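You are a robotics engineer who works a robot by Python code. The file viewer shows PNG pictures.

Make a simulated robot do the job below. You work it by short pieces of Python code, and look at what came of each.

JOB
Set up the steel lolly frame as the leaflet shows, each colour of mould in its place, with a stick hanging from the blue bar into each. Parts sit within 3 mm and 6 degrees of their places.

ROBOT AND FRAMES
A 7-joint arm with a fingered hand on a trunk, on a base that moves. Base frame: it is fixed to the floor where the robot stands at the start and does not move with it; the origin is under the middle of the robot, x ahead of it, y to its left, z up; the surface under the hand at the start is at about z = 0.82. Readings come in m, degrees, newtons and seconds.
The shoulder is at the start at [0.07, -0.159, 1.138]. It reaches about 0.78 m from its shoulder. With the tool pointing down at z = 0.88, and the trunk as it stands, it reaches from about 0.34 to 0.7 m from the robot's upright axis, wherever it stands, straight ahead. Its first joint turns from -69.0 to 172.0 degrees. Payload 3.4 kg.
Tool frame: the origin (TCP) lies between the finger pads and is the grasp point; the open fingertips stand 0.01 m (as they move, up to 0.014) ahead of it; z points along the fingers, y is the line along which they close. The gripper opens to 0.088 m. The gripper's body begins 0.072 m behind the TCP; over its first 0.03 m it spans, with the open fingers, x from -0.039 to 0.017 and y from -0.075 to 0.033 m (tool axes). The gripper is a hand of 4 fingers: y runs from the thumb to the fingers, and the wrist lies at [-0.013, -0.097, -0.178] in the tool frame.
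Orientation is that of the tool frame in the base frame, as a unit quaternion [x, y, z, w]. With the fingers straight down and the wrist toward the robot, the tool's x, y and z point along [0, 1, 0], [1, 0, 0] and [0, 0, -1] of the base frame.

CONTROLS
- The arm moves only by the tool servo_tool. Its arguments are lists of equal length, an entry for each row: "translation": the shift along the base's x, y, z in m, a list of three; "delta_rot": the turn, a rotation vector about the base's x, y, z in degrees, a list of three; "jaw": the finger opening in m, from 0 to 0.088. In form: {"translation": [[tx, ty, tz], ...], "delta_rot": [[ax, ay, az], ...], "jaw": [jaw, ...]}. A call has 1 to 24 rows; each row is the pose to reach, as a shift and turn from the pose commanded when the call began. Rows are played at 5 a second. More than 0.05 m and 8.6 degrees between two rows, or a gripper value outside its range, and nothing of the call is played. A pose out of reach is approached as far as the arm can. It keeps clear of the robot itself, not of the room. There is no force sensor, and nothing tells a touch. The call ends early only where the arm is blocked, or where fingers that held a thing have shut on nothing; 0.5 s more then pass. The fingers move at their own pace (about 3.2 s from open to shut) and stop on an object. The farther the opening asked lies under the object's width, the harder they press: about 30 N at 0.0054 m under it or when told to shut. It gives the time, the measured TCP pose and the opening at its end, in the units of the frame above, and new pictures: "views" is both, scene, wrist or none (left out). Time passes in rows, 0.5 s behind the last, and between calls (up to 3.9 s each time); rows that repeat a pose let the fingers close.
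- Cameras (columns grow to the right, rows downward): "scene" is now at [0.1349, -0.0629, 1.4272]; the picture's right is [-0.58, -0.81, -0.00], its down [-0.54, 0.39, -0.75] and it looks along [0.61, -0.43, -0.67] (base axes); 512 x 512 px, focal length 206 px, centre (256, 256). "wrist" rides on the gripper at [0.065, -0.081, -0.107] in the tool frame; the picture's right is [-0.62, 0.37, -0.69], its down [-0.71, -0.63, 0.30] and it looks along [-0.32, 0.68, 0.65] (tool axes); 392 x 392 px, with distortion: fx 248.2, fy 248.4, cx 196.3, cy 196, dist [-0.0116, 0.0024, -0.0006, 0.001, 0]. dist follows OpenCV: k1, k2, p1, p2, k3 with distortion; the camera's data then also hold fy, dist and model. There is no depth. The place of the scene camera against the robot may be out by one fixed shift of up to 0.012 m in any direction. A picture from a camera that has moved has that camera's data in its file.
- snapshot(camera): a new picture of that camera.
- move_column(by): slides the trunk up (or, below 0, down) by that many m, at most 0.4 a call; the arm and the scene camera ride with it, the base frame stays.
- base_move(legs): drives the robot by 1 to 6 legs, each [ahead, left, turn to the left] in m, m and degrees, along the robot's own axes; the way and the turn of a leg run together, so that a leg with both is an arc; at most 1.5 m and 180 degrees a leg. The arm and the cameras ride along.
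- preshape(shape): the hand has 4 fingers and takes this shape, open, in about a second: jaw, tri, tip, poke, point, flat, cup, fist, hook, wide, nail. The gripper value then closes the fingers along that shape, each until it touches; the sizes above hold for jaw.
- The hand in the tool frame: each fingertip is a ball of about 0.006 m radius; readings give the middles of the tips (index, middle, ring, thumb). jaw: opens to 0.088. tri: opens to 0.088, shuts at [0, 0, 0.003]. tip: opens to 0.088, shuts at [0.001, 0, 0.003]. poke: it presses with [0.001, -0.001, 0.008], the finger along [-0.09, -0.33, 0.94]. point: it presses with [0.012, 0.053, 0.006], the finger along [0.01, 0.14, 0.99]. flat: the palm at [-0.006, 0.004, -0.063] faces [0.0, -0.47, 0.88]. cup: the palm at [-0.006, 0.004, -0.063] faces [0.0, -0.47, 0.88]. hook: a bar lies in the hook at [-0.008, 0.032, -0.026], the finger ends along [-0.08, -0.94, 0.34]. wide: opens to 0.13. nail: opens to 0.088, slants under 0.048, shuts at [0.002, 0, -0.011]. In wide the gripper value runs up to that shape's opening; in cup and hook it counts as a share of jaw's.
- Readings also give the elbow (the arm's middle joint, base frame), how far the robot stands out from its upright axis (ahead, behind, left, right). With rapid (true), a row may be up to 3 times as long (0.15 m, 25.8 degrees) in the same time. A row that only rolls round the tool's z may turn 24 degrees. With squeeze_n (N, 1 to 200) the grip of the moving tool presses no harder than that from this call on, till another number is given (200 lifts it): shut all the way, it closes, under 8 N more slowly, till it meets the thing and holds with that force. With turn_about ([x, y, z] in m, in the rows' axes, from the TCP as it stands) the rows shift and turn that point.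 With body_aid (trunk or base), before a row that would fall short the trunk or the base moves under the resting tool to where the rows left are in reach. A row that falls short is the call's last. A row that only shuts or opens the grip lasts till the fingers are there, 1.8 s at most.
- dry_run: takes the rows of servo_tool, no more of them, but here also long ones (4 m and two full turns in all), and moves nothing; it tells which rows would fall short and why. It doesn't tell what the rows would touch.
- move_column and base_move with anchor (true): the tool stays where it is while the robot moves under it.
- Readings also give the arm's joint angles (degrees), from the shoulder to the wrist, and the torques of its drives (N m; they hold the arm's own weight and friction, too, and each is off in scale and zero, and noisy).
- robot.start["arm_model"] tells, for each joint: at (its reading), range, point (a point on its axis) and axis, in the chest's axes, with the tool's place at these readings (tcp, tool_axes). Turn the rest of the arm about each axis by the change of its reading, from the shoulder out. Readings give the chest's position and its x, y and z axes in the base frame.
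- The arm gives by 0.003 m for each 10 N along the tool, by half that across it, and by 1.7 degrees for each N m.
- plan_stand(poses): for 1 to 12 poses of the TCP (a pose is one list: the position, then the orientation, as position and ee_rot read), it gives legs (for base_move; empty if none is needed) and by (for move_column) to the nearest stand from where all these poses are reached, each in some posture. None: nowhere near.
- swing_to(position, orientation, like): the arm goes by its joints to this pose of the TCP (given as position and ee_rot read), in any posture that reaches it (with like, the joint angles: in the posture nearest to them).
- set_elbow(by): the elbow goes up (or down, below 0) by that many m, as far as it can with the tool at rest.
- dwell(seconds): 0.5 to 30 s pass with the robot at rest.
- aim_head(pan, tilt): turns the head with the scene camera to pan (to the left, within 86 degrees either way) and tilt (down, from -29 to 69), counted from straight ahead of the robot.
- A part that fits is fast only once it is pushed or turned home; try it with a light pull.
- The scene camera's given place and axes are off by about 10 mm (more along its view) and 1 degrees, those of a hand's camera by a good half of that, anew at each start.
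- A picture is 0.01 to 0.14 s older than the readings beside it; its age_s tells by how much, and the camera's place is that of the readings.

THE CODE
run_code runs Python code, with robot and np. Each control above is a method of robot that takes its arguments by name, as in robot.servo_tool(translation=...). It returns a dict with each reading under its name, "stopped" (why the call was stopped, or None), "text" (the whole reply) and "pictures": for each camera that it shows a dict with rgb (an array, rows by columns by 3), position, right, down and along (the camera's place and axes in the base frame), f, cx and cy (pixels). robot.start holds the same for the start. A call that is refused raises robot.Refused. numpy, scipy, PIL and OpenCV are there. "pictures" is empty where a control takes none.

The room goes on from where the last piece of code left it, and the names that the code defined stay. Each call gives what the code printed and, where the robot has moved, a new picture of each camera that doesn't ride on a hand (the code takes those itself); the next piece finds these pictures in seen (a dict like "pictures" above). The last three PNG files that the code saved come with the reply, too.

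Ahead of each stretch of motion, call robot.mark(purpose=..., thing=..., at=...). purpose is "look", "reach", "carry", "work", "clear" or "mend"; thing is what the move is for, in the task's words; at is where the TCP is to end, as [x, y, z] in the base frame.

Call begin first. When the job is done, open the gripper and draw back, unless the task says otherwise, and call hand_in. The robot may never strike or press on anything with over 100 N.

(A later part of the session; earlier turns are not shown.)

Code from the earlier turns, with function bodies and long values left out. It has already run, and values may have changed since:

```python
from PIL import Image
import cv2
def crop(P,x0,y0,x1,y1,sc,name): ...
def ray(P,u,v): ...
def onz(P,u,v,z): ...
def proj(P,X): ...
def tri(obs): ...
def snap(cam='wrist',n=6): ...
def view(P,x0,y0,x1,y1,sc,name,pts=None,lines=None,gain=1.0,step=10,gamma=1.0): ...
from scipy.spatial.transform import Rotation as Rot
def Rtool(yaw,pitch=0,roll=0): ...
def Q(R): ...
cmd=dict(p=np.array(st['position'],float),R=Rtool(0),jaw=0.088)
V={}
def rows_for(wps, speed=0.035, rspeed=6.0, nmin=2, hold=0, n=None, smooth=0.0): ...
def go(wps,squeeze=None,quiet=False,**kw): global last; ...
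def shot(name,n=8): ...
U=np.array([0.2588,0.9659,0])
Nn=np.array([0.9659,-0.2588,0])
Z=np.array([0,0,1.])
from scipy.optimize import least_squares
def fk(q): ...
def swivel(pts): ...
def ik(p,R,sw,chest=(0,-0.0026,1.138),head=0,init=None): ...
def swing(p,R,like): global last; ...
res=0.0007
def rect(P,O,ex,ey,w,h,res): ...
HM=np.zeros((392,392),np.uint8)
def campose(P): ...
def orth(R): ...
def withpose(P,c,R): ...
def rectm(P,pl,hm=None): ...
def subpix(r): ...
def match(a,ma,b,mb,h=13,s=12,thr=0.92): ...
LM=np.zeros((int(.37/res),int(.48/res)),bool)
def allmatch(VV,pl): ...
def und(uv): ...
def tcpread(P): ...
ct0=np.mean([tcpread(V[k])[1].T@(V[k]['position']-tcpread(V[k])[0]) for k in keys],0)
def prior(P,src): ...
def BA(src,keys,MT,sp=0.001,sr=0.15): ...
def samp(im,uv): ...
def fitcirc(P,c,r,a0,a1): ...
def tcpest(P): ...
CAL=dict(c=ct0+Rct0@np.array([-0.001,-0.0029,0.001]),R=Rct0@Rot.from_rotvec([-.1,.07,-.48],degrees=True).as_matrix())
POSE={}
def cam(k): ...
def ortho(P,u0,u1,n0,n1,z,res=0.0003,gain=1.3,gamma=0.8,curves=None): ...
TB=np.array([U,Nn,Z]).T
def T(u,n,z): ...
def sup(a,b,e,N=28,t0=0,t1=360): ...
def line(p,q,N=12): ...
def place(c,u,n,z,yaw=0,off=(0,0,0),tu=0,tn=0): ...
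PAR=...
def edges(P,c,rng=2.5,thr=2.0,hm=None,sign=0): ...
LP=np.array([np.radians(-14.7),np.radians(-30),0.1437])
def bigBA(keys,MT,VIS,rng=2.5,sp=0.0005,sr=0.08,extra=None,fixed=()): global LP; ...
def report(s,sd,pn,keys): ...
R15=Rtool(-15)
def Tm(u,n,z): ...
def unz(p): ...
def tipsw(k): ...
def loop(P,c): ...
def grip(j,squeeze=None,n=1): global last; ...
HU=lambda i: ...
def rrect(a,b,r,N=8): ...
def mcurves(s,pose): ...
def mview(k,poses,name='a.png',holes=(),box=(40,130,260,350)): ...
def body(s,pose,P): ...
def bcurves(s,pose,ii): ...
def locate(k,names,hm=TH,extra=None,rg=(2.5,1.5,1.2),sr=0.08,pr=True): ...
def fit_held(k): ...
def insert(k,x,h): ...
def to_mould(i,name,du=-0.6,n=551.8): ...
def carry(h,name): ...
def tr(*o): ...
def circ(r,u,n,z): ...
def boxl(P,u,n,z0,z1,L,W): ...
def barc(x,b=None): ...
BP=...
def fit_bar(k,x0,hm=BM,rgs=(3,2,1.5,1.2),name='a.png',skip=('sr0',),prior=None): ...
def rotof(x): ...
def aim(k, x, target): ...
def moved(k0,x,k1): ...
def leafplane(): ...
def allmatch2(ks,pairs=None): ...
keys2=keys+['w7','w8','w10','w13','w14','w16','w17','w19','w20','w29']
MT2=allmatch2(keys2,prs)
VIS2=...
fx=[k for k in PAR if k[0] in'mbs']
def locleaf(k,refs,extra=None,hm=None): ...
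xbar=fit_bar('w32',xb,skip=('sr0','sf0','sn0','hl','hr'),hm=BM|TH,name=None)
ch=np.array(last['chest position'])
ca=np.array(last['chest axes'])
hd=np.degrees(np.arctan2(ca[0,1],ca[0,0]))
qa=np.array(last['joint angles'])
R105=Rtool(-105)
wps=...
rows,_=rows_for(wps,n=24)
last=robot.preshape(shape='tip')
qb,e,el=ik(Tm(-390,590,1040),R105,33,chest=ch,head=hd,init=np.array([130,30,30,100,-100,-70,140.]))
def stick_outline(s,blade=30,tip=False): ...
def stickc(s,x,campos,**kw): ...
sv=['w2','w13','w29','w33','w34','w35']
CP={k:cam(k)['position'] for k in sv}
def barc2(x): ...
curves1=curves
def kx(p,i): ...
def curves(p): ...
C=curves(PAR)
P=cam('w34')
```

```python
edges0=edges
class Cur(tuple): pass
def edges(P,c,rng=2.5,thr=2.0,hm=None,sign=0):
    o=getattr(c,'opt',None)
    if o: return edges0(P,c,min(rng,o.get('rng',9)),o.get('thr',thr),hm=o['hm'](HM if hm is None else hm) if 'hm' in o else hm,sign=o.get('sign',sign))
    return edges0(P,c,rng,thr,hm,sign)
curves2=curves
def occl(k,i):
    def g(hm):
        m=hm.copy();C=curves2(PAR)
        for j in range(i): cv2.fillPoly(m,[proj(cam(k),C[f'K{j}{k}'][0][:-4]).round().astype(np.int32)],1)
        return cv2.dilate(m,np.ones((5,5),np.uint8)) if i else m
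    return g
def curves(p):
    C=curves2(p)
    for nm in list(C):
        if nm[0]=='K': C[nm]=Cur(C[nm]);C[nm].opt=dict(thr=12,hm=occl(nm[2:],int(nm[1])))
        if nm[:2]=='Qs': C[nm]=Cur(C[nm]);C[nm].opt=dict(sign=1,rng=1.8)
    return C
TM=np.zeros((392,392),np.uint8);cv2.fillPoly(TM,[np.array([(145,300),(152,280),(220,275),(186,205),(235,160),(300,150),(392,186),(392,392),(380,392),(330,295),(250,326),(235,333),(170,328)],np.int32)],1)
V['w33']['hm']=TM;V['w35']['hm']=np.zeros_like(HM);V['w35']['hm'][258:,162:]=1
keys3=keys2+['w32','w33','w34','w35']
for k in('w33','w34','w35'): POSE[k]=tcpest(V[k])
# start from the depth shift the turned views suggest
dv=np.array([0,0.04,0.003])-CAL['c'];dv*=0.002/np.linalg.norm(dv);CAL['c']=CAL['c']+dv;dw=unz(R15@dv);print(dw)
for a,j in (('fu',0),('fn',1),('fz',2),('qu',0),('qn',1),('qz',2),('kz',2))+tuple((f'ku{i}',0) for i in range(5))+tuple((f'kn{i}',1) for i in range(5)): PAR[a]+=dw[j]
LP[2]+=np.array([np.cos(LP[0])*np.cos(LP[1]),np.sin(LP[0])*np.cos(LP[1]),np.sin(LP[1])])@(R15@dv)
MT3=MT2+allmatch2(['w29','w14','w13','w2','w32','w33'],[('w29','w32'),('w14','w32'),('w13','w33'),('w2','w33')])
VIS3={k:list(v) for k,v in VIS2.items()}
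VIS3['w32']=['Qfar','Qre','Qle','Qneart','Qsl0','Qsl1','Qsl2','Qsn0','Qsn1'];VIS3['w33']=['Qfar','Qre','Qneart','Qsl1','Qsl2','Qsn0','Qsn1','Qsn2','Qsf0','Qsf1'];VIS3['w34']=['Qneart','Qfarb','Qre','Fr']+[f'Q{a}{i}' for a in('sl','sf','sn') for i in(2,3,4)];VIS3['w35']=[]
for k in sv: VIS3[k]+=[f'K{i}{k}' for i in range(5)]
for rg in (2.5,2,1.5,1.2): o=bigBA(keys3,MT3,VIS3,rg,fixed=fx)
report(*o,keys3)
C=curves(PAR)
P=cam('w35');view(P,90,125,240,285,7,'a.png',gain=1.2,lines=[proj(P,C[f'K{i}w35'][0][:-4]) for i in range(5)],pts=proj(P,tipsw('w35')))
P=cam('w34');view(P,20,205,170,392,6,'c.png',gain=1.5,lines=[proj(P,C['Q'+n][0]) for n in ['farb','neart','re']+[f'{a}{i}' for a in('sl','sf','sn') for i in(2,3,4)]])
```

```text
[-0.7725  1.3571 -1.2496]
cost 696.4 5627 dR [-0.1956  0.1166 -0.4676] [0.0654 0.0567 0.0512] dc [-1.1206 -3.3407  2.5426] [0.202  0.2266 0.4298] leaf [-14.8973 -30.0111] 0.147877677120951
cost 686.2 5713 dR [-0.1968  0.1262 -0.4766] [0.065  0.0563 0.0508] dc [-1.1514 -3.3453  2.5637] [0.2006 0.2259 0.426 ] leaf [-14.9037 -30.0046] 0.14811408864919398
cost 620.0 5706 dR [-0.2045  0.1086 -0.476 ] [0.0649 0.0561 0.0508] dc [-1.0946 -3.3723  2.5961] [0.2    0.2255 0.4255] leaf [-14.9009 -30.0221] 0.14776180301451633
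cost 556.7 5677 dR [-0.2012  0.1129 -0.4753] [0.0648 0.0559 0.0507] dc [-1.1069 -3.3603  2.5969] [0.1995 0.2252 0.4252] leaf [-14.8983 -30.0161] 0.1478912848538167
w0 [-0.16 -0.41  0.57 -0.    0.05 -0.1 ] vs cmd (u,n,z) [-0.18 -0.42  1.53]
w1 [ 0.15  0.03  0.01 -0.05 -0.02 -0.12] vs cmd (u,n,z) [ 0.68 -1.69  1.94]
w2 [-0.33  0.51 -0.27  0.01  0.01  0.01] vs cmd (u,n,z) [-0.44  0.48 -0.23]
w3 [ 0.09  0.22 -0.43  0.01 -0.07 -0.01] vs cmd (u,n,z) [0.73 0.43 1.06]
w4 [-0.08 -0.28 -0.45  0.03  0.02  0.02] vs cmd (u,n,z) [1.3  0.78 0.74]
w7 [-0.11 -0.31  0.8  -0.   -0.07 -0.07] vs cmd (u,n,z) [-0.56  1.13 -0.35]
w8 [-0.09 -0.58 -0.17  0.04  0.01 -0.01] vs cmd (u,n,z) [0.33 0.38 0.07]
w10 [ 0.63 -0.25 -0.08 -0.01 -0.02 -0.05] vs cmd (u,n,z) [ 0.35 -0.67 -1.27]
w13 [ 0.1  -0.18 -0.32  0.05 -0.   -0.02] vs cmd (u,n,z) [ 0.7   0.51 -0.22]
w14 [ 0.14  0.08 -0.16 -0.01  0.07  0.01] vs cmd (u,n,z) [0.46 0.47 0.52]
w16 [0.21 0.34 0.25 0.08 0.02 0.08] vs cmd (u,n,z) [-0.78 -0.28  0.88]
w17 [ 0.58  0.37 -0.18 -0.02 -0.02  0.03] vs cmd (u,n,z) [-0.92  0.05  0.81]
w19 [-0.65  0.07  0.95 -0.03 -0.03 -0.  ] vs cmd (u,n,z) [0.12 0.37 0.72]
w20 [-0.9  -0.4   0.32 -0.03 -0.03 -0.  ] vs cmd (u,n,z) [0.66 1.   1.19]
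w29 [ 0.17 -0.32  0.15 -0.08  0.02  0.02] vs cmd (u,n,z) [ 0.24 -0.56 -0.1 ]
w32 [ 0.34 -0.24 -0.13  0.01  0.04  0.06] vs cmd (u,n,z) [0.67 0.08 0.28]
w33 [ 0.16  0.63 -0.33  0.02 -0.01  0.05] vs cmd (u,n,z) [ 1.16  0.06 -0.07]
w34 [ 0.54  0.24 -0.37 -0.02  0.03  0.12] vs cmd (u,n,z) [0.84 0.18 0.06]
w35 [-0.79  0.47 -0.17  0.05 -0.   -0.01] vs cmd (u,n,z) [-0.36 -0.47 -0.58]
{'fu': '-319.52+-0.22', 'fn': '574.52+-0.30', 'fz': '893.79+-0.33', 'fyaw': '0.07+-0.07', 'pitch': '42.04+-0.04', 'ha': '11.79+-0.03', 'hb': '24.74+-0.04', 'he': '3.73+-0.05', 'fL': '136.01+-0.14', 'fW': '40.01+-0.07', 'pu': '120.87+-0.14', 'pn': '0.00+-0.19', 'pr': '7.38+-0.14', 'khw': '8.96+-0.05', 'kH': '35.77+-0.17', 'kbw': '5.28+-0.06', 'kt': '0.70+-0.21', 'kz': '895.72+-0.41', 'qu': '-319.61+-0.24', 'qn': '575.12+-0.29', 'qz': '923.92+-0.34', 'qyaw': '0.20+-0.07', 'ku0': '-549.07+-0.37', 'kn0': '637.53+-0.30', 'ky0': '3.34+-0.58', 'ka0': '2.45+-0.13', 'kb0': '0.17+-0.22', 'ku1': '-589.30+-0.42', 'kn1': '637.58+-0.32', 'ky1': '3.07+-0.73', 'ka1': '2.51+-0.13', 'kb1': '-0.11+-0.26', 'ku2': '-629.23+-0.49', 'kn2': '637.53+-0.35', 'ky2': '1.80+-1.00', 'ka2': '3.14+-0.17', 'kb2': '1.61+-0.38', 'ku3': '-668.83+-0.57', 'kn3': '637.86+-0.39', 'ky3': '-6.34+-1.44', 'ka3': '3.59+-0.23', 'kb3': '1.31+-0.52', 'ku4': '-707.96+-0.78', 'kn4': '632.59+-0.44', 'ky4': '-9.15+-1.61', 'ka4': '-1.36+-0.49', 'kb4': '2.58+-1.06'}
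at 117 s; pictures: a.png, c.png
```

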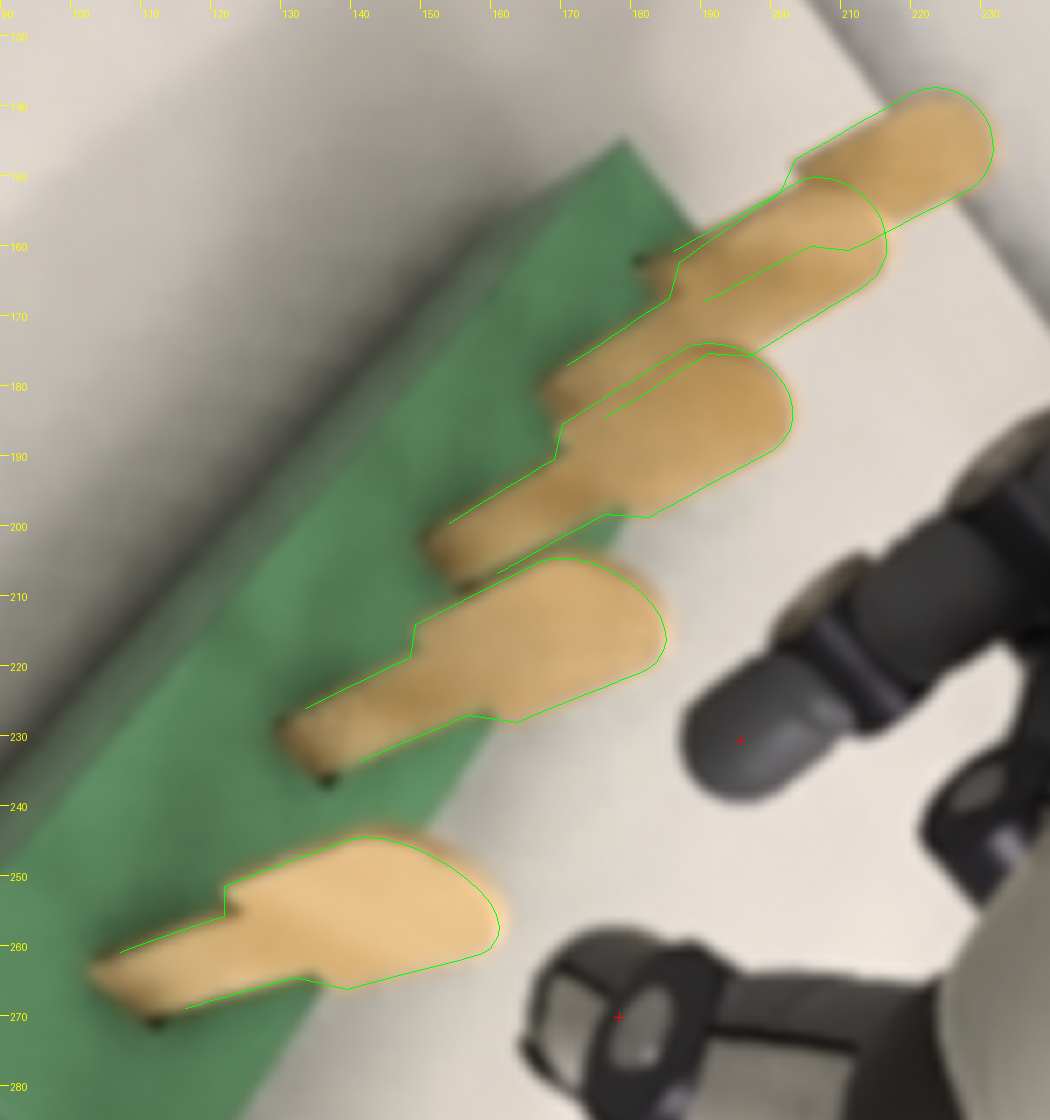

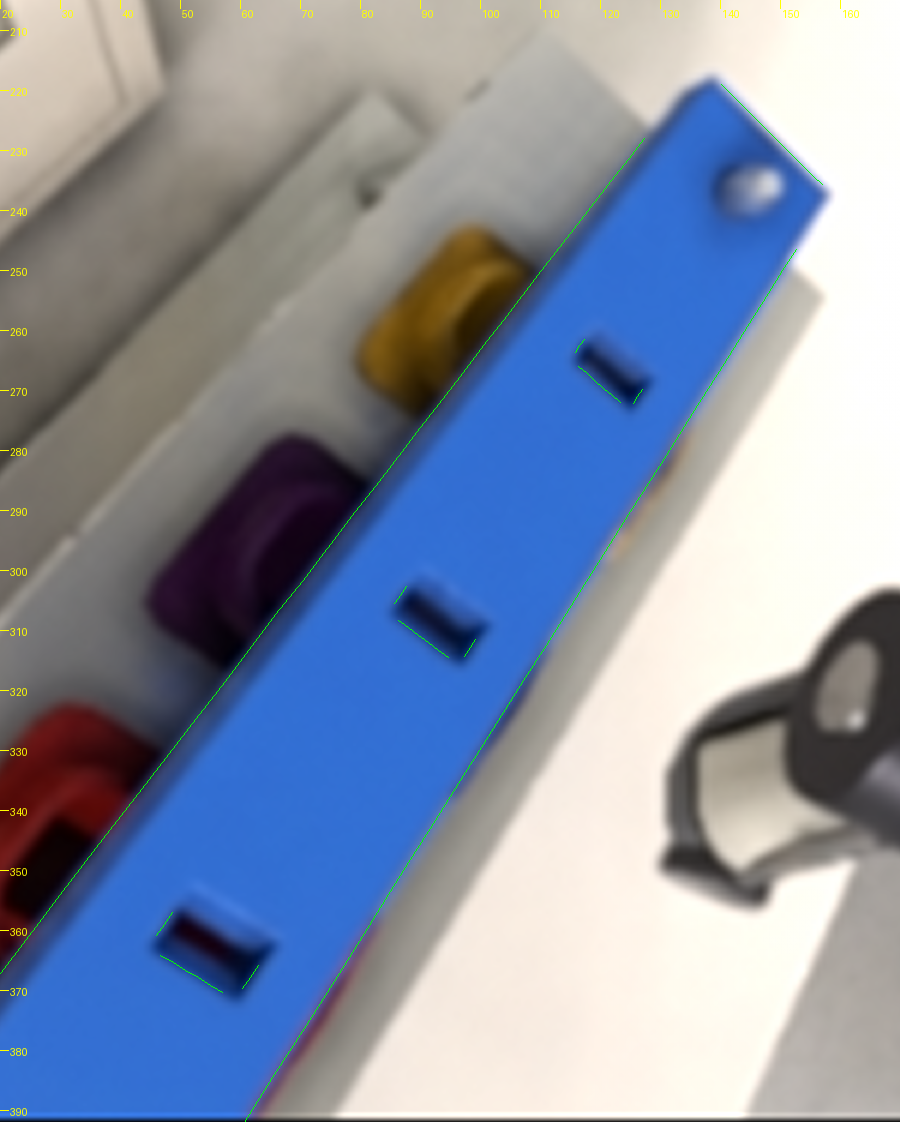

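```python
SP=dict(hw=8.8,H=36,bw=5.0,t=2.0,Lb=68)
def stick_grasp(i):
    lean=np.clip(PAR[f'ka{i}'],-2.5,2.5);R=Rot.from_rotvec(U*lean,degrees=True).as_matrix()@R105
    return np.array([-549.2-40*i,PAR[f'kn{i}']+np.radians(lean)*26.3-0.3,921.7]),R,lean
g,R,lean=stick_grasp(0)
robot.mark(purpose='reach',thing='stick',at=Tm(*g).tolist())
go([(Tm(g[0],g[1],945),R,0.02),(Tm(*g),R,0.02)],speed=0.012)
shot('w36');print(unz(tcpest(V['w36'])[0]),last['fingertips'])
def sview(k,xs,name='a.png',box=(95,190,235,320),**kw):
    P=cam(k);view(P,*box,8,name,gain=1.25,lines=[proj(P,stickc(SP,x,P['position'],**kw)[0][:-4]) for x in xs],pts=proj(P,tipsw(k)[[0,3]]))
sview('w36',[kx(PAR,0),kx(PAR,1)])
```

```text
t 118.8 n 5 pos [0.4736, -0.6964, 0.9212] err mm [-0.9 -0.7 -0.5] rot [ 0.13 -0.04 -0.06] open 0.0207 stopped None
   q [126.6, 34.0, 5.8, 92.5, -86.2, -57.1, 130.4] tau [10.37, -3.62, 3.13, -3.09, -0.25, -0.17, 0.09]
w36 cam in tool [ 0.0659 -0.0824 -0.1074] [-0.3227  0.6847  0.6535]
[-549.463   638.4352  921.6584] [[0.0003, 0.0152, 0.0026], [-0.0073, -0.0025, -0.0398], [-0.0213, -0.0056, -0.0459], [-0.0006, -0.016, 0.0025]]
at 119 s; pictures: scene, a.png
```

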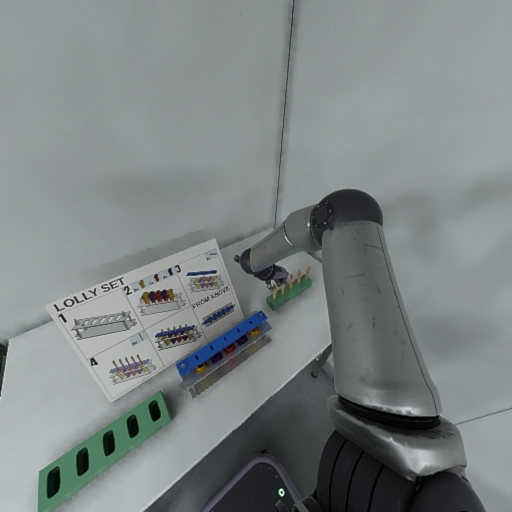

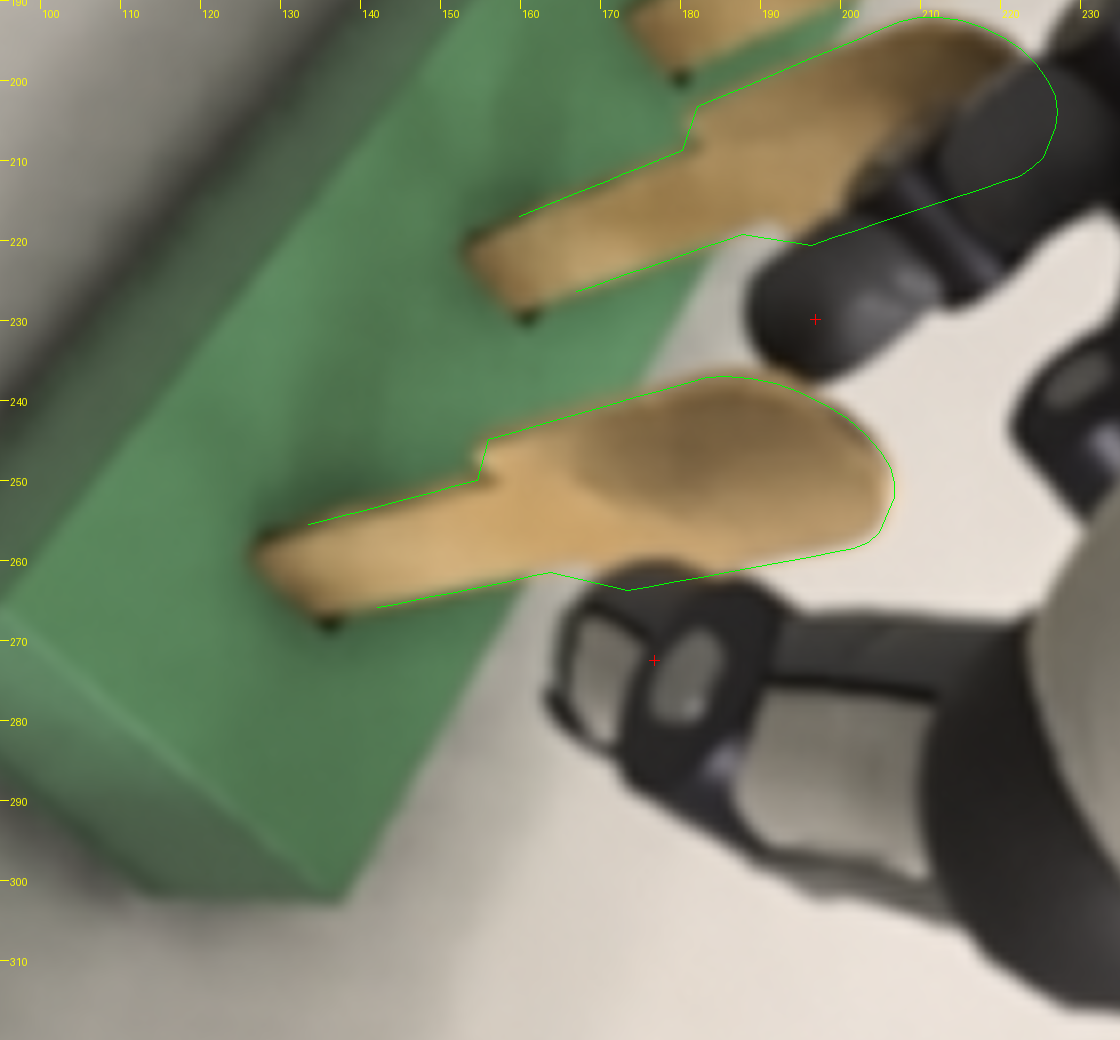

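```python
grip(0.0,6)
shot('w37');print(unz(tcpest(V['w37'])[0]),last['text'])
sview('w37',[kx(PAR,0),kx(PAR,1)])
```

```text
t 120.7 unz [-550.4  637.3  921.1] open 0.0 stopped None [[0.0006, 0.0047, 0.0027], [-0.007, -0.0032, -0.0454], [-0.0202, -0.0063, -0.0515], [-0.0004, -0.0046, 0.0025]] [10.7, -3.34, 2.97, -2.9, -0.23, -0.21, 0.04]
w37 cam in tool [ 0.0659 -0.0823 -0.1074] [-0.3228  0.6847  0.6534]
[-549.8102  638.1122  921.561 ] time_s: 120.7
position: [0.4732, -0.6966, 0.9211]
ee_rot: [0.991, -0.131, -0.021, -0.004]
opening: 0.0
shape: tip
fingertips: [[0.0006, 0.0047, 0.0027], [-0.007, -0.0032, -0.0454], [-0.0202, -0.0063, -0.0515], [-0.0004, -0.0046, 0.0025]]
joint angles: [126.6, 34.0, 5.7, 92.5, -86.3, -57.1, 130.4]
joint torques: [10.7, -3.34, 2.97, -2.9, -0.23, -0.21, 0.04]
elbow: [0.2969, -0.5657, 1.3184]
joints allow a turn about the tool's z of: [100.0, -200.0]
trunk travel left (down, up): [-0.825, 0.015]
robot x, y, heading: [0.1193, -0.1903, -14.9]
stands out: [0.568, 0.242, 0.26, 0.432]
chest position: [0.1155, -0.192, 1.2011]
chest axes: [[0.9656, -0.26, -0.0007], [0.26, 0.9656, 0.0015], [0.0003, -0.0016, 1.0]]
head pan, tilt: [-35.5, 41.6]
at 121 s; pictures: scene, a.png
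```

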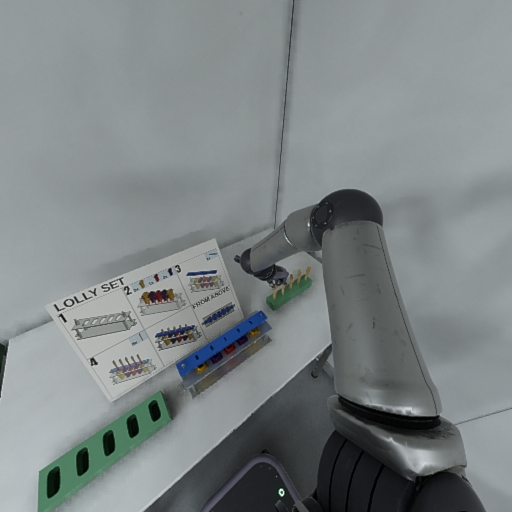

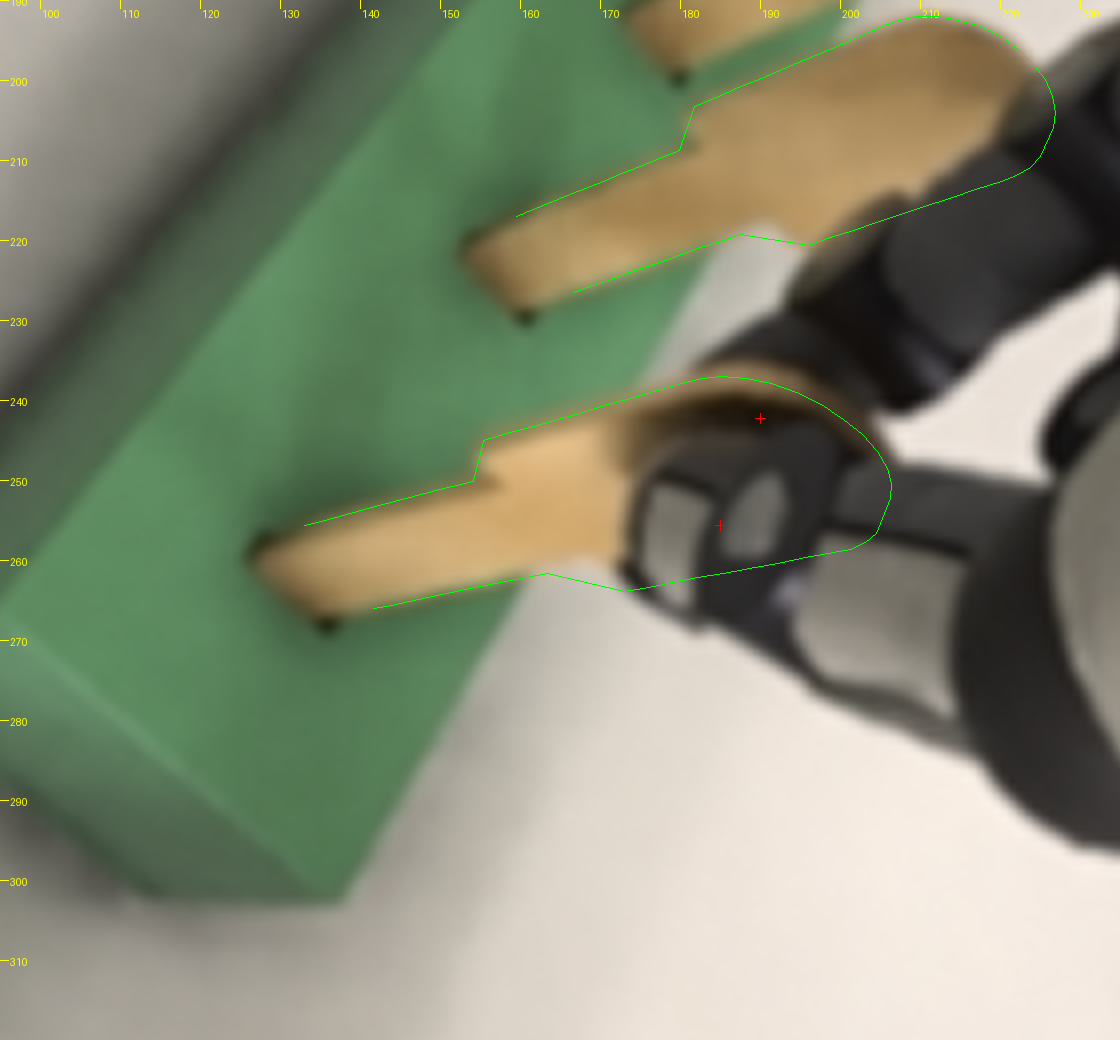

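```python
def slot(j): return np.array([PAR['qu']+(2-j)*42,PAR['qn']-np.radians(PAR['qyaw'])*(2-j)*42,PAR['qz']])
def carry_stick(j,lean,hz=1035,off=(0,0),Rend=None):
    a=unz(cmd['p']);s=slot(j);Re=R105 if Rend is None else Rend
    robot.mark(purpose='carry',thing='stick',at=Tm(s[0],s[1],951).tolist())
    wps=[(Tm(a[0],a[1]+np.radians(lean)*45,a[2]+45),None,None),(Tm(a[0],a[1]+np.radians(lean)*45,1000),Re,None),(Tm(a[0]+45,625,1042),Re,None),(Tm(s[0]-25,s[1]+8,1042),Re,None),(Tm(s[0]+off[0],s[1]+off[1],hz),Re,None)]
    rows,_=rows_for(wps,speed=0.027,smooth=0.8);d=robot.dry_run(**rows)['text'];assert d.startswith('every'),d
    go(wps,speed=0.027,smooth=0.8)
carry_stick(0,lean)
shot('w38',12);print(unz(tcpest(V['w38'])[0]),last['fingertips'])
x=moved('w37',kx(PAR,0),'w38');print(x)
sview('w38',[x],box=(60,190,220,320),blade=60)
view(cam('w38'),0,0,392,392,3,'b.png',gain=1.2,step=20)
S38=snap('scene');view(S38,130,260,290,410,6,'c.png',gain=1.2)
```

```text
t 125.4 n 21 pos [0.4954, -0.376, 1.0366] err mm [1.2 0.3 1.6] rot [0.01 0.11 0.05] open 0.0 stopped None
   q [140.9, 3.6, 37.2, 109.9, -56.4, -77.9, 156.4] tau [9.11, 2.76, 2.9, -3.29, -0.26, -0.39, 0.1]
w38 cam in tool [ 0.0645 -0.0819 -0.1057] [-0.3258  0.6841  0.6526]
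[-234.5289  575.7844 1036.3047] [[0.0006, 0.0047, 0.0027], [-0.0069, -0.0017, -0.049], [-0.0214, -0.0038, -0.0546], [-0.0004, -0.0046, 0.0025]]
[-233.8251  576.1817 1010.461     3.4083    0.1995   -0.0461]
at 125 s; pictures: scene, a.png, b.png, c.png
```

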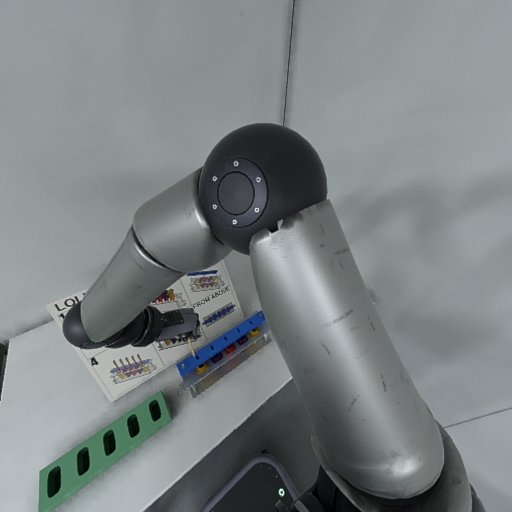

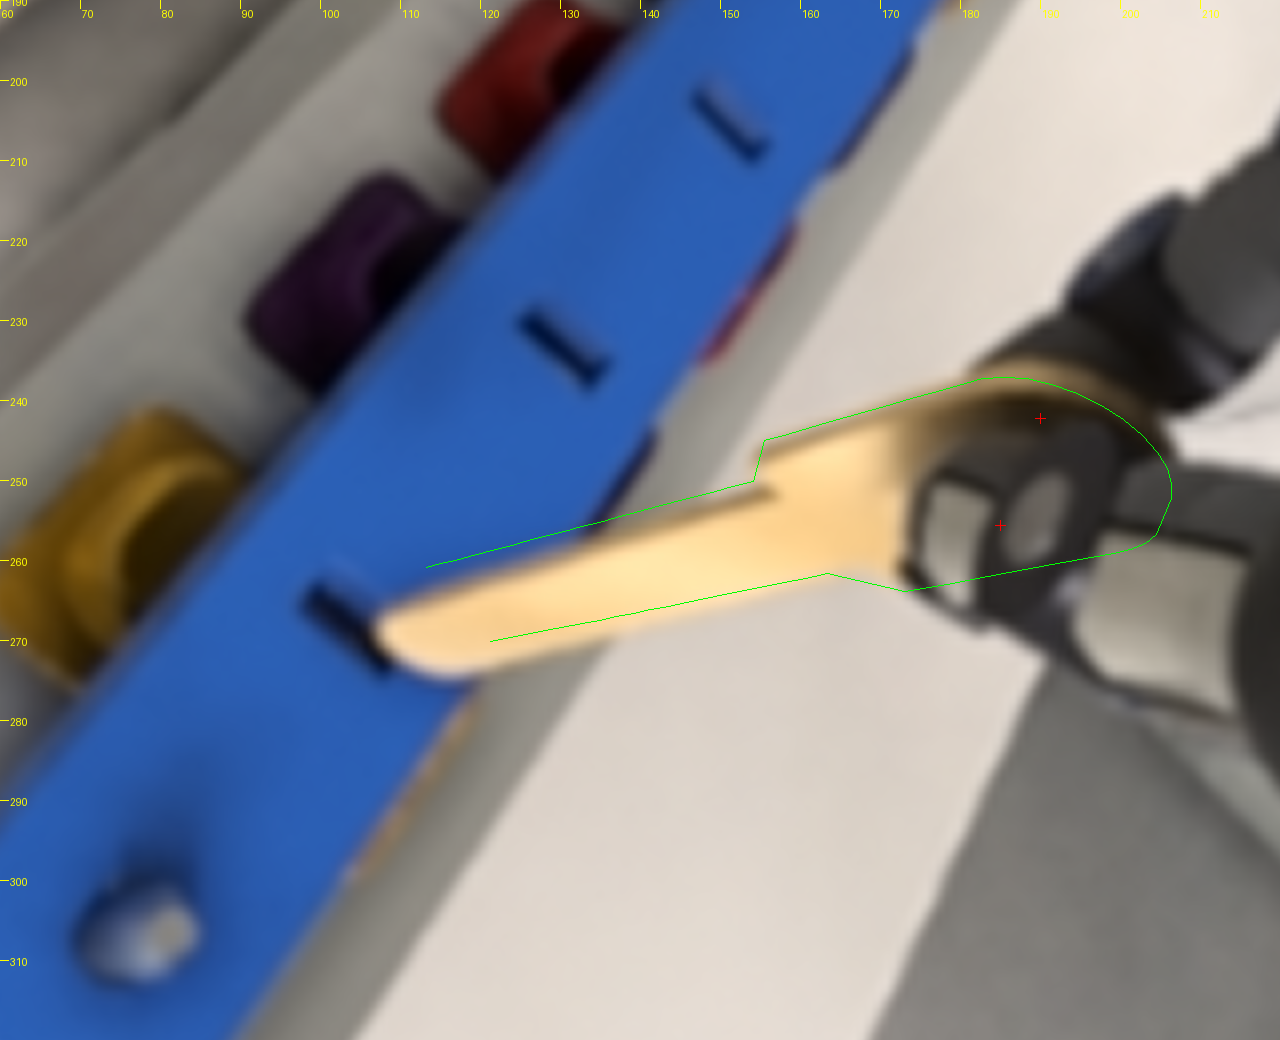

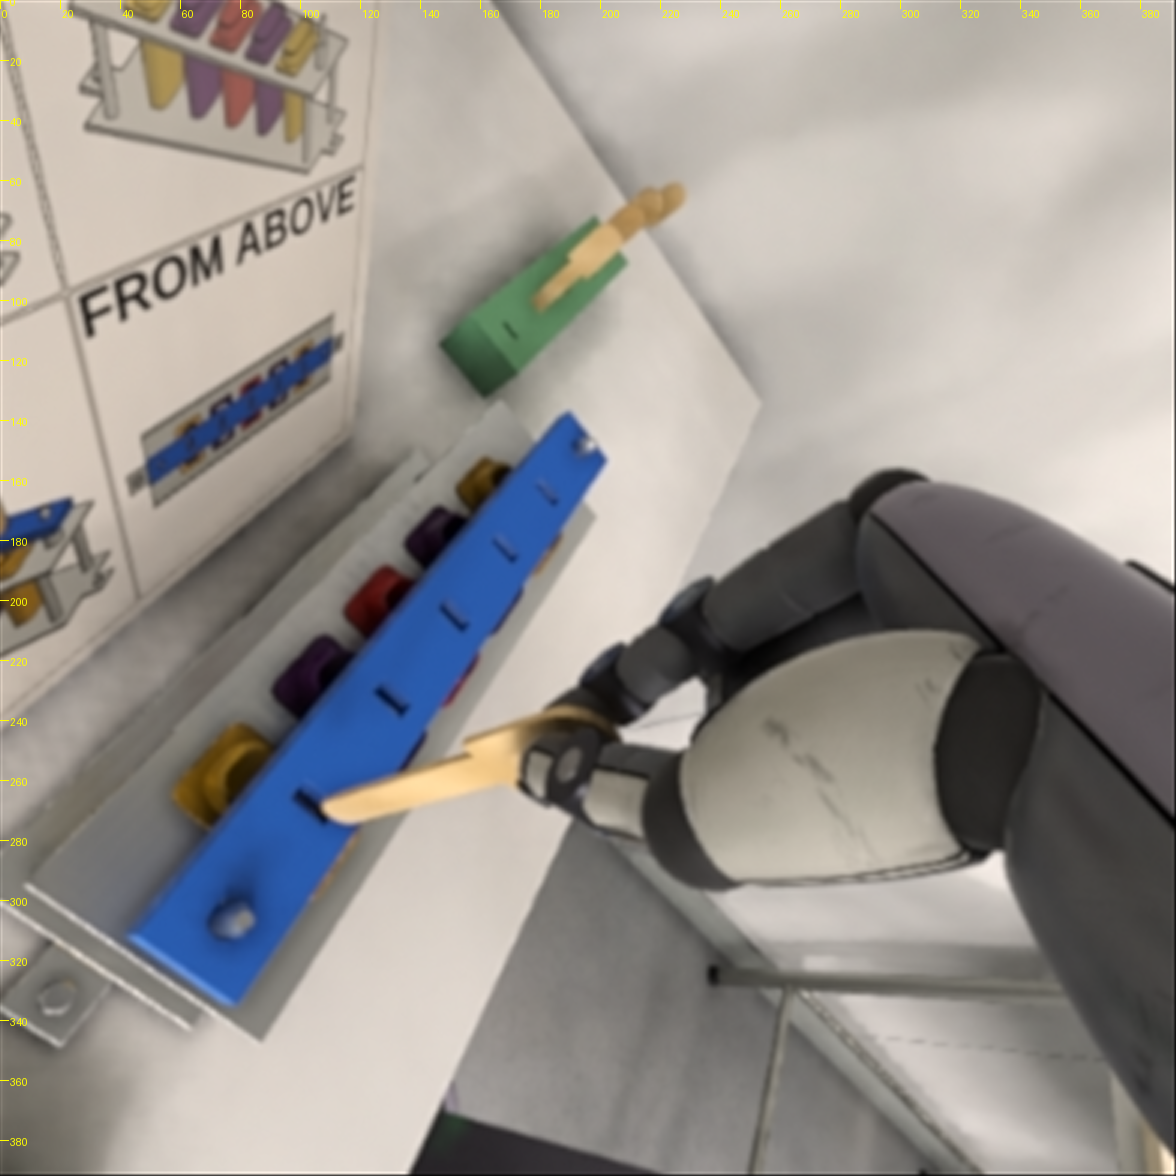

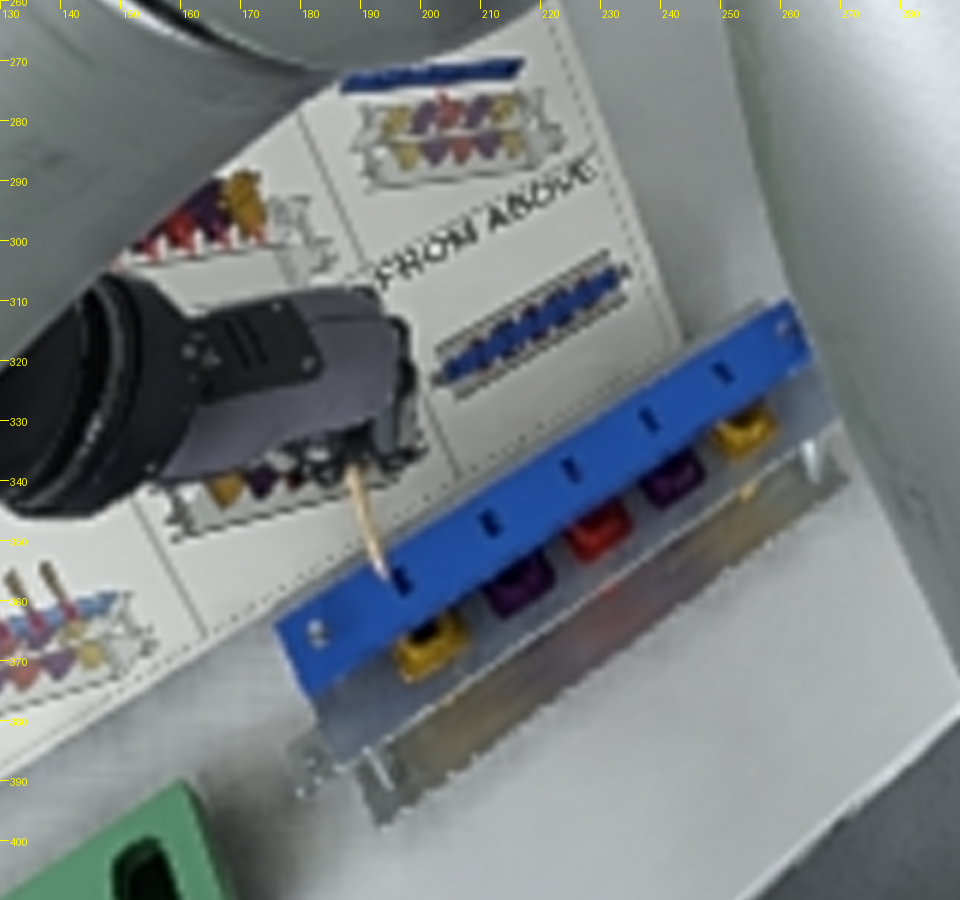

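```python
KM=np.zeros((392,392),np.uint8);cv2.fillPoly(KM,[np.array([(170,246),(178,232),(200,210),(290,150),(392,186),(392,392),(380,392),(325,290),(240,298),(190,278),(169,263)],np.int32)],1)
SM=KM.copy();cv2.fillPoly(SM,[np.array([(103,262),(180,228),(175,270),(108,281)],np.int32)],1)
def locbar(k,j):
    names=['Qneart','Qre','Fr']+[f'Q{a}{i}' for a in('sl','sf','sn') for i in range(j,5)]
    locate(k,names,hm=SM,rg=(2,1.5,1.2),sr=0.06)
locbar('w38',0)
SC=dict(x=np.zeros(6))
def scam(S,x=None):
    x=SC['x'] if x is None else x;c,R=campose(S);R=orth(R);return withpose(S,c+R@x[:3]/1000,R@Rot.from_rotvec(x[3:],degrees=True).as_matrix())
def darkcent(S,uv,r=3):
    g=S['rgb'][...,2];u,v=uv
    for it in range(4):
        yy,xx=np.mgrid[int(round(v))-r:int(round(v))+r+1,int(round(u))-r:int(round(u))+r+1];p=g[yy,xx];m=(xx-u)**2+(yy-v)**2<=(r+.3)**2
        w=np.clip(np.percentile(p[m],70)-p-5,0,None)*m;u,v=(w*xx).sum()/w.sum(),(w*yy).sum()/w.sum()
    return np.array([u,v])
sl=np.array([darkcent(S38,p) for p in[(196.7,356.5),(211.5,347),(225,338),(238,329.7),(250.3,322)]]);SX=np.array([Tm(*(slot(j)-[0,0,1.5])) for j in range(5)]);print(sl)
X=np.zeros((0,3));uv=np.zeros((0,2));E=[]
for it in range(4):
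    def f(x):
        P=scam(S38,x);r=[x/[8,8,12,1,1,1],((proj(P,SX)-sl)/0.2).ravel()]+[((proj(P,c[0][idx])-e)*nn).sum(1)/0.5 for c,idx,e,nn in E if len(idx)]
        if len(X): r.append(((proj(P,X)-uv)/0.3).ravel())
        return np.concatenate(r)
    s=least_squares(f,SC['x'],loss='soft_l1');SC['x']=s.x;print(s.x,s.cost,len(s.fun),len(X))
    P=scam(S38);C=curves(PAR);pl=leafplane();b,_=rect(P,*pl,0.48,0.37,res);X=[];uv=[]
    for k in('w0','w3'):
        a,ma,_=rectm(cam(k),pl);m=match(cv2.GaussianBlur(a,(0,0),1.2),ma&LM,b,LM,h=22,s=10,thr=0.88)
        ff=lambda xy:pl[0]+xy[:,:1]*res*pl[1]+xy[:,1:]*res*pl[2]
        if len(m): X.append(ff(m[:,:2]));uv.append(proj(P,ff(m[:,2:])))
    X=np.vstack(X);uv=np.vstack(uv)
print((proj(scam(S38),SX)-sl).round(2))
view(S38,175,328,225,372,22,'a.png',gain=1.2,pts=proj(scam(S38),SX),lines=[proj(scam(S38),C[n][0]) for n in('Qfar','Qnear','Qle')]+[proj(scam(S38),stickc(SP,x,scam(S38)['position'],blade=70)[0][:-4])],step=5)
```

```text
locate w38 tcp [-233.51  575.32 1036.74] shift [ 1.01 -0.46  0.44] vs cmd [2.08 0.53 1.74] cost 17.2 111
[[196.6276 356.6443]
 [211.6155 347.1858]
 [225.1531 338.2054]
 [238.0835 329.9475]
 [250.3778 322.0188]]
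[ 2.9217  3.5712 27.3074 -0.3392  0.4356 -0.1301] 2.526617805537757 16 0
[-0.847   4.4844 24.8007 -0.2026  0.7909  0.0346] 19.332842632632342 312 148
[-0.8487  4.4664 24.8307 -0.2052  0.7903  0.035 ] 19.133462940635354 312 148
[-0.8549  4.4627 24.8296 -0.2055  0.7908  0.0348] 19.149499010403865 312 148
[[ 0.65  0.13]
 [ 0.33  0.02]
 [ 0.49  0.06]
 [ 0.38 -0.05]
 [ 0.12  0.03]]
at 125 s; pictures: a.png
```

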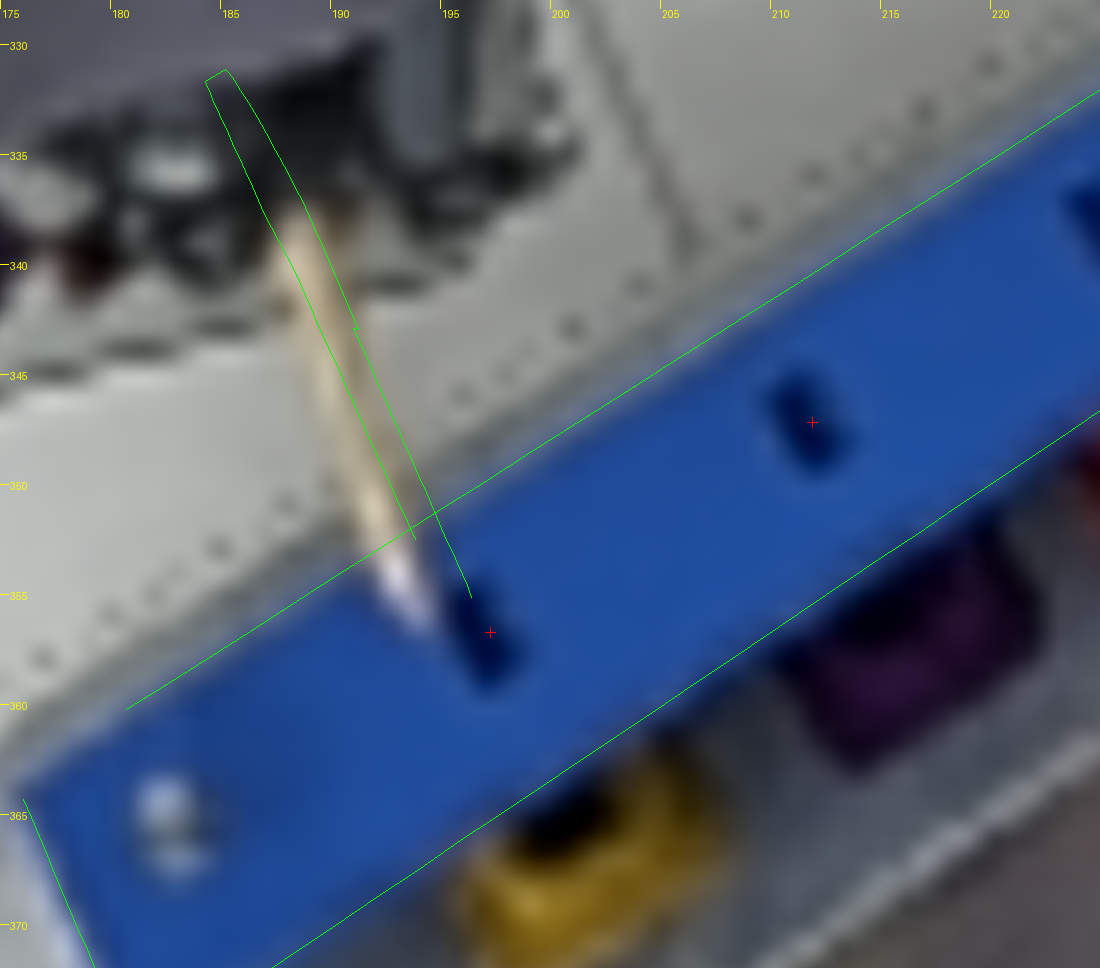

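```python
def facec(s,x,blade=None):
    o=stick_outline(s,blade=blade or s['Lb']-6,tip=blade is None);a=np.c_[0*o[:,0]+s['t']/2,o[:,0],o[:,1]];b=a+0.1*np.c_[0*o[:,0],-o[:,3],o[:,2]]
    return place((a,b),*x[:4],(0,0,0),*x[4:])
def spt(x,pts): return place((np.array(pts,float),),*x[:4],(0,0,0),*x[4:])[0]
def ridge(S,x,Lb):
    P=scam(S);zs=np.linspace(-8,-Lb+6,14);a=proj(P,spt(x,[(0,0,z) for z in zs]));t=a[-1]-a[0];t/=np.linalg.norm(t);nn=np.array([t[1],-t[0]])
    s=np.linspace(-4,4,81);g=samp(S['rgb'],a[:,None]+nn*s[None,:,None]);w=g[...,0]-g[...,2];out=[]
    for i in range(len(zs)):
        j=w[i].argmax()
        if j<18 or j>62: continue
        ww=w[i,j-18:j+19];ww=np.clip(ww-np.linspace(ww[0],ww[-1],37),0,None)
        if ww.max()>12 and abs(w[i,j-18]-w[i,j+18])<ww.max(): out.append(a[i]+nn*(ww@s[j-18:j+19])/ww.sum())
    return np.array(out).reshape(-1,2)
def fit_stick(k,S,x0,pin0,freeL=False,fitshape=False,name='a.png'):
    P=cam(k);tp=tipsw(k);p,R=POSE[k] if k in POSE else tcpest(V[k]);mid=(tp[0]+tp[3])/2+R@[0,0.0005,0];x=np.r_[x0,SP['Lb'],SP['hw'],SP['bw']]
    shp=lambda y:{**SP,'Lb':y[6],'hw':y[7],'bw':y[8]}
    for rg in(5,4,3,2,1.5,1.2):
        c=facec(shp(x),x[:6]);idx,e,nn=edges0(dict(P,rgb=np.repeat((P['rgb'][...,:1]*1.0-P['rgb'][...,2:]*0.55),3,2)),c,rg,thr=6,hm=KM,sign=SG);rd=ridge(S,x[:6],x[6]) if S is not None else []
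        def f(y):
            loc=(rotof(y)@TB).T@(mid*1000-T(*y[:3]))
            r=[((proj(P,facec(shp(y),y[:6])[0][idx])-e)*nn).sum(1)/0.35,(loc-pin0)/[0.5,0.7,0.5],[(y[3]-x0[3])/4,(y[6]-SP['Lb'])/(8 if freeL else 0.3),(y[7]-SP['hw'])/(.5 if fitshape else .05),(y[8]-SP['bw'])/(.5 if fitshape else .05)]]
            if len(rd):
                a=proj(scam(S),spt(y[:6],[(0,0,0),(0,0,-70)]));t=a[1]-a[0];t/=np.linalg.norm(t);r.append((rd-a[0])@[t[1],-t[0]]/0.6)
            return np.concatenate(r)
        s=least_squares(f,x,loss='soft_l1');x=s.x
    sd=np.sqrt(np.diag(np.linalg.inv(s.jac.T@s.jac)));tip=unz(spt(x[:6],[(0,0,-x[6])])[0])
    print(k,'stick',x.round(2),'sd',sd.round(2),'\n  tip',tip.round(2),'pinch',((rotof(x)@TB).T@(mid*1000-T(*x[:3]))).round(2),'cost',round(s.cost,1),len(idx),'scene res',(s.fun[-len(rd):]*.6).round(2) if len(rd) else None)
    if name: view(P,80,215,210,300,9,name,gain=1.1,pts=proj(P,facec(shp(x),x[:6])[0]),lines=[proj(P,curves2(PAR)[f'Q{a}{i}'][0]) for a in('sl','sf','sn') for i in range(5)])
    return x[:6],tip,x[6:]
def pinch_of(k,x):
    tp=tipsw(k);loc=(rotof(x)@TB).T@((tp[0]+tp[3])*500-T(*x[:3]));loc[0]=0;return loc
P=cam('w38');c=facec(SP,x);a=proj(P,c[0]);b=proj(P,c[1]);t=b-a;nn=np.c_[t[:,1],-t[:,0]];SG=-int(np.sign(((a-a.mean(0))*nn).sum(1).mean()));print(SG)
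pin0=pinch_of('w37',kx(PAR,0));print(pin0)
SP['Lb']=72;x0=moved('w37',kx(PAR,0),'w38')+[0,0,0,0,1,2]
fit_stick('w38',None,x0,pin0,True,True,None)
xs,tip,shape=fit_stick('w38',S38,x0,pin0,True,True);print(slot(0))
```

```text
-1
[ 0.     -0.4301 23.2416]
Traceback (most recent call last):
  File "code64", line 36, in <module>
    fit_stick('w38',None,x0,pin0,True,True,None)
    ~~~~~~~~~^^^^^^^^^^^^^^^^^^^^^^^^^^^^^^^^^^^
  File "code64", line 26, in fit_stick
    s=least_squares(f,x,loss='soft_l1');x=s.x
  File "code64", line 22, in f
    r=[((proj(P,facec(shp(y),y[:6])[0][idx])-e)*nn).sum(1)/0.35,(loc-pin0)/[0.5,0.7,0.5],[(y[3]-x0[3])/4,(y[6]-SP['Lb'])/(8 if freeL else 0.3),(y[7]-SP['hw'])/(.5 if fitshape else .05),(y[8]-SP['bw'])/(.5 if fitshape else .05)]]
                ~~~~~~~~~~~~~~~~~~~~~~^^^^^
IndexError: index 78 is out of bounds for axis 0 with size 78
at 125 s; pictures: none, as the robot has not moved
```

```python
def facec(s,x,blade=None):
    o=stick_outline(s,blade=blade or 63,tip=blade is None);a=np.c_[0*o[:,0]+s['t']/2,o[:,0],o[:,1]];b=a+0.1*np.c_[0*o[:,0],-o[:,3],o[:,2]]
    return place((a,b),*x[:4],(0,0,0),*x[4:])
fit_stick('w38',None,x0,pin0,True,True,None)
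xs,tip,shape=fit_stick('w38',S38,x0,pin0,True,True);print(slot(0))
pl=leafplane();im,_=rect(cam('w20'),pl[0]+pl[1]*0.12+pl[2]*0.195,pl[1],pl[2],0.055,0.04,0.00007);im2,_=rect(cam('w19'),pl[0]+pl[1]*0.12+pl[2]*0.195,pl[1],pl[2],0.055,0.04,0.00007);Image.fromarray(np.clip(np.hstack([im,im2])*1.2,0,255).astype(np.uint8)).save('b.png')
```

```text
w38 stick [-232.06  576.16 1011.34    0.09   -2.2     5.83   60.59    8.19    4.73] sd [0.56 0.46 0.68 2.41 1.58 1.91 4.67 0.31 0.19] 
  tip [-225.89  578.44  951.11] pinch [ 0.31  0.16 22.9 ] cost 21.9 53 scene res None
w38 stick [-232.91  575.63 1010.49    0.72    0.21    2.95   68.82    8.1     5.07] sd [0.25 0.25 0.52 2.19 0.42 0.47 1.37 0.31 0.18] 
  tip [-229.36  575.33  941.76] pinch [ 0.05 -0.27 23.68] cost 35.6 60 scene res [ 0.21  0.21  0.22  0.19  0.18  0.19  0.2   0.2   0.13  0.05 -0.02 -0.03 -0.03  0.05]
[-235.6102  574.8275  923.9164]
at 125 s; pictures: a.png, b.png
```

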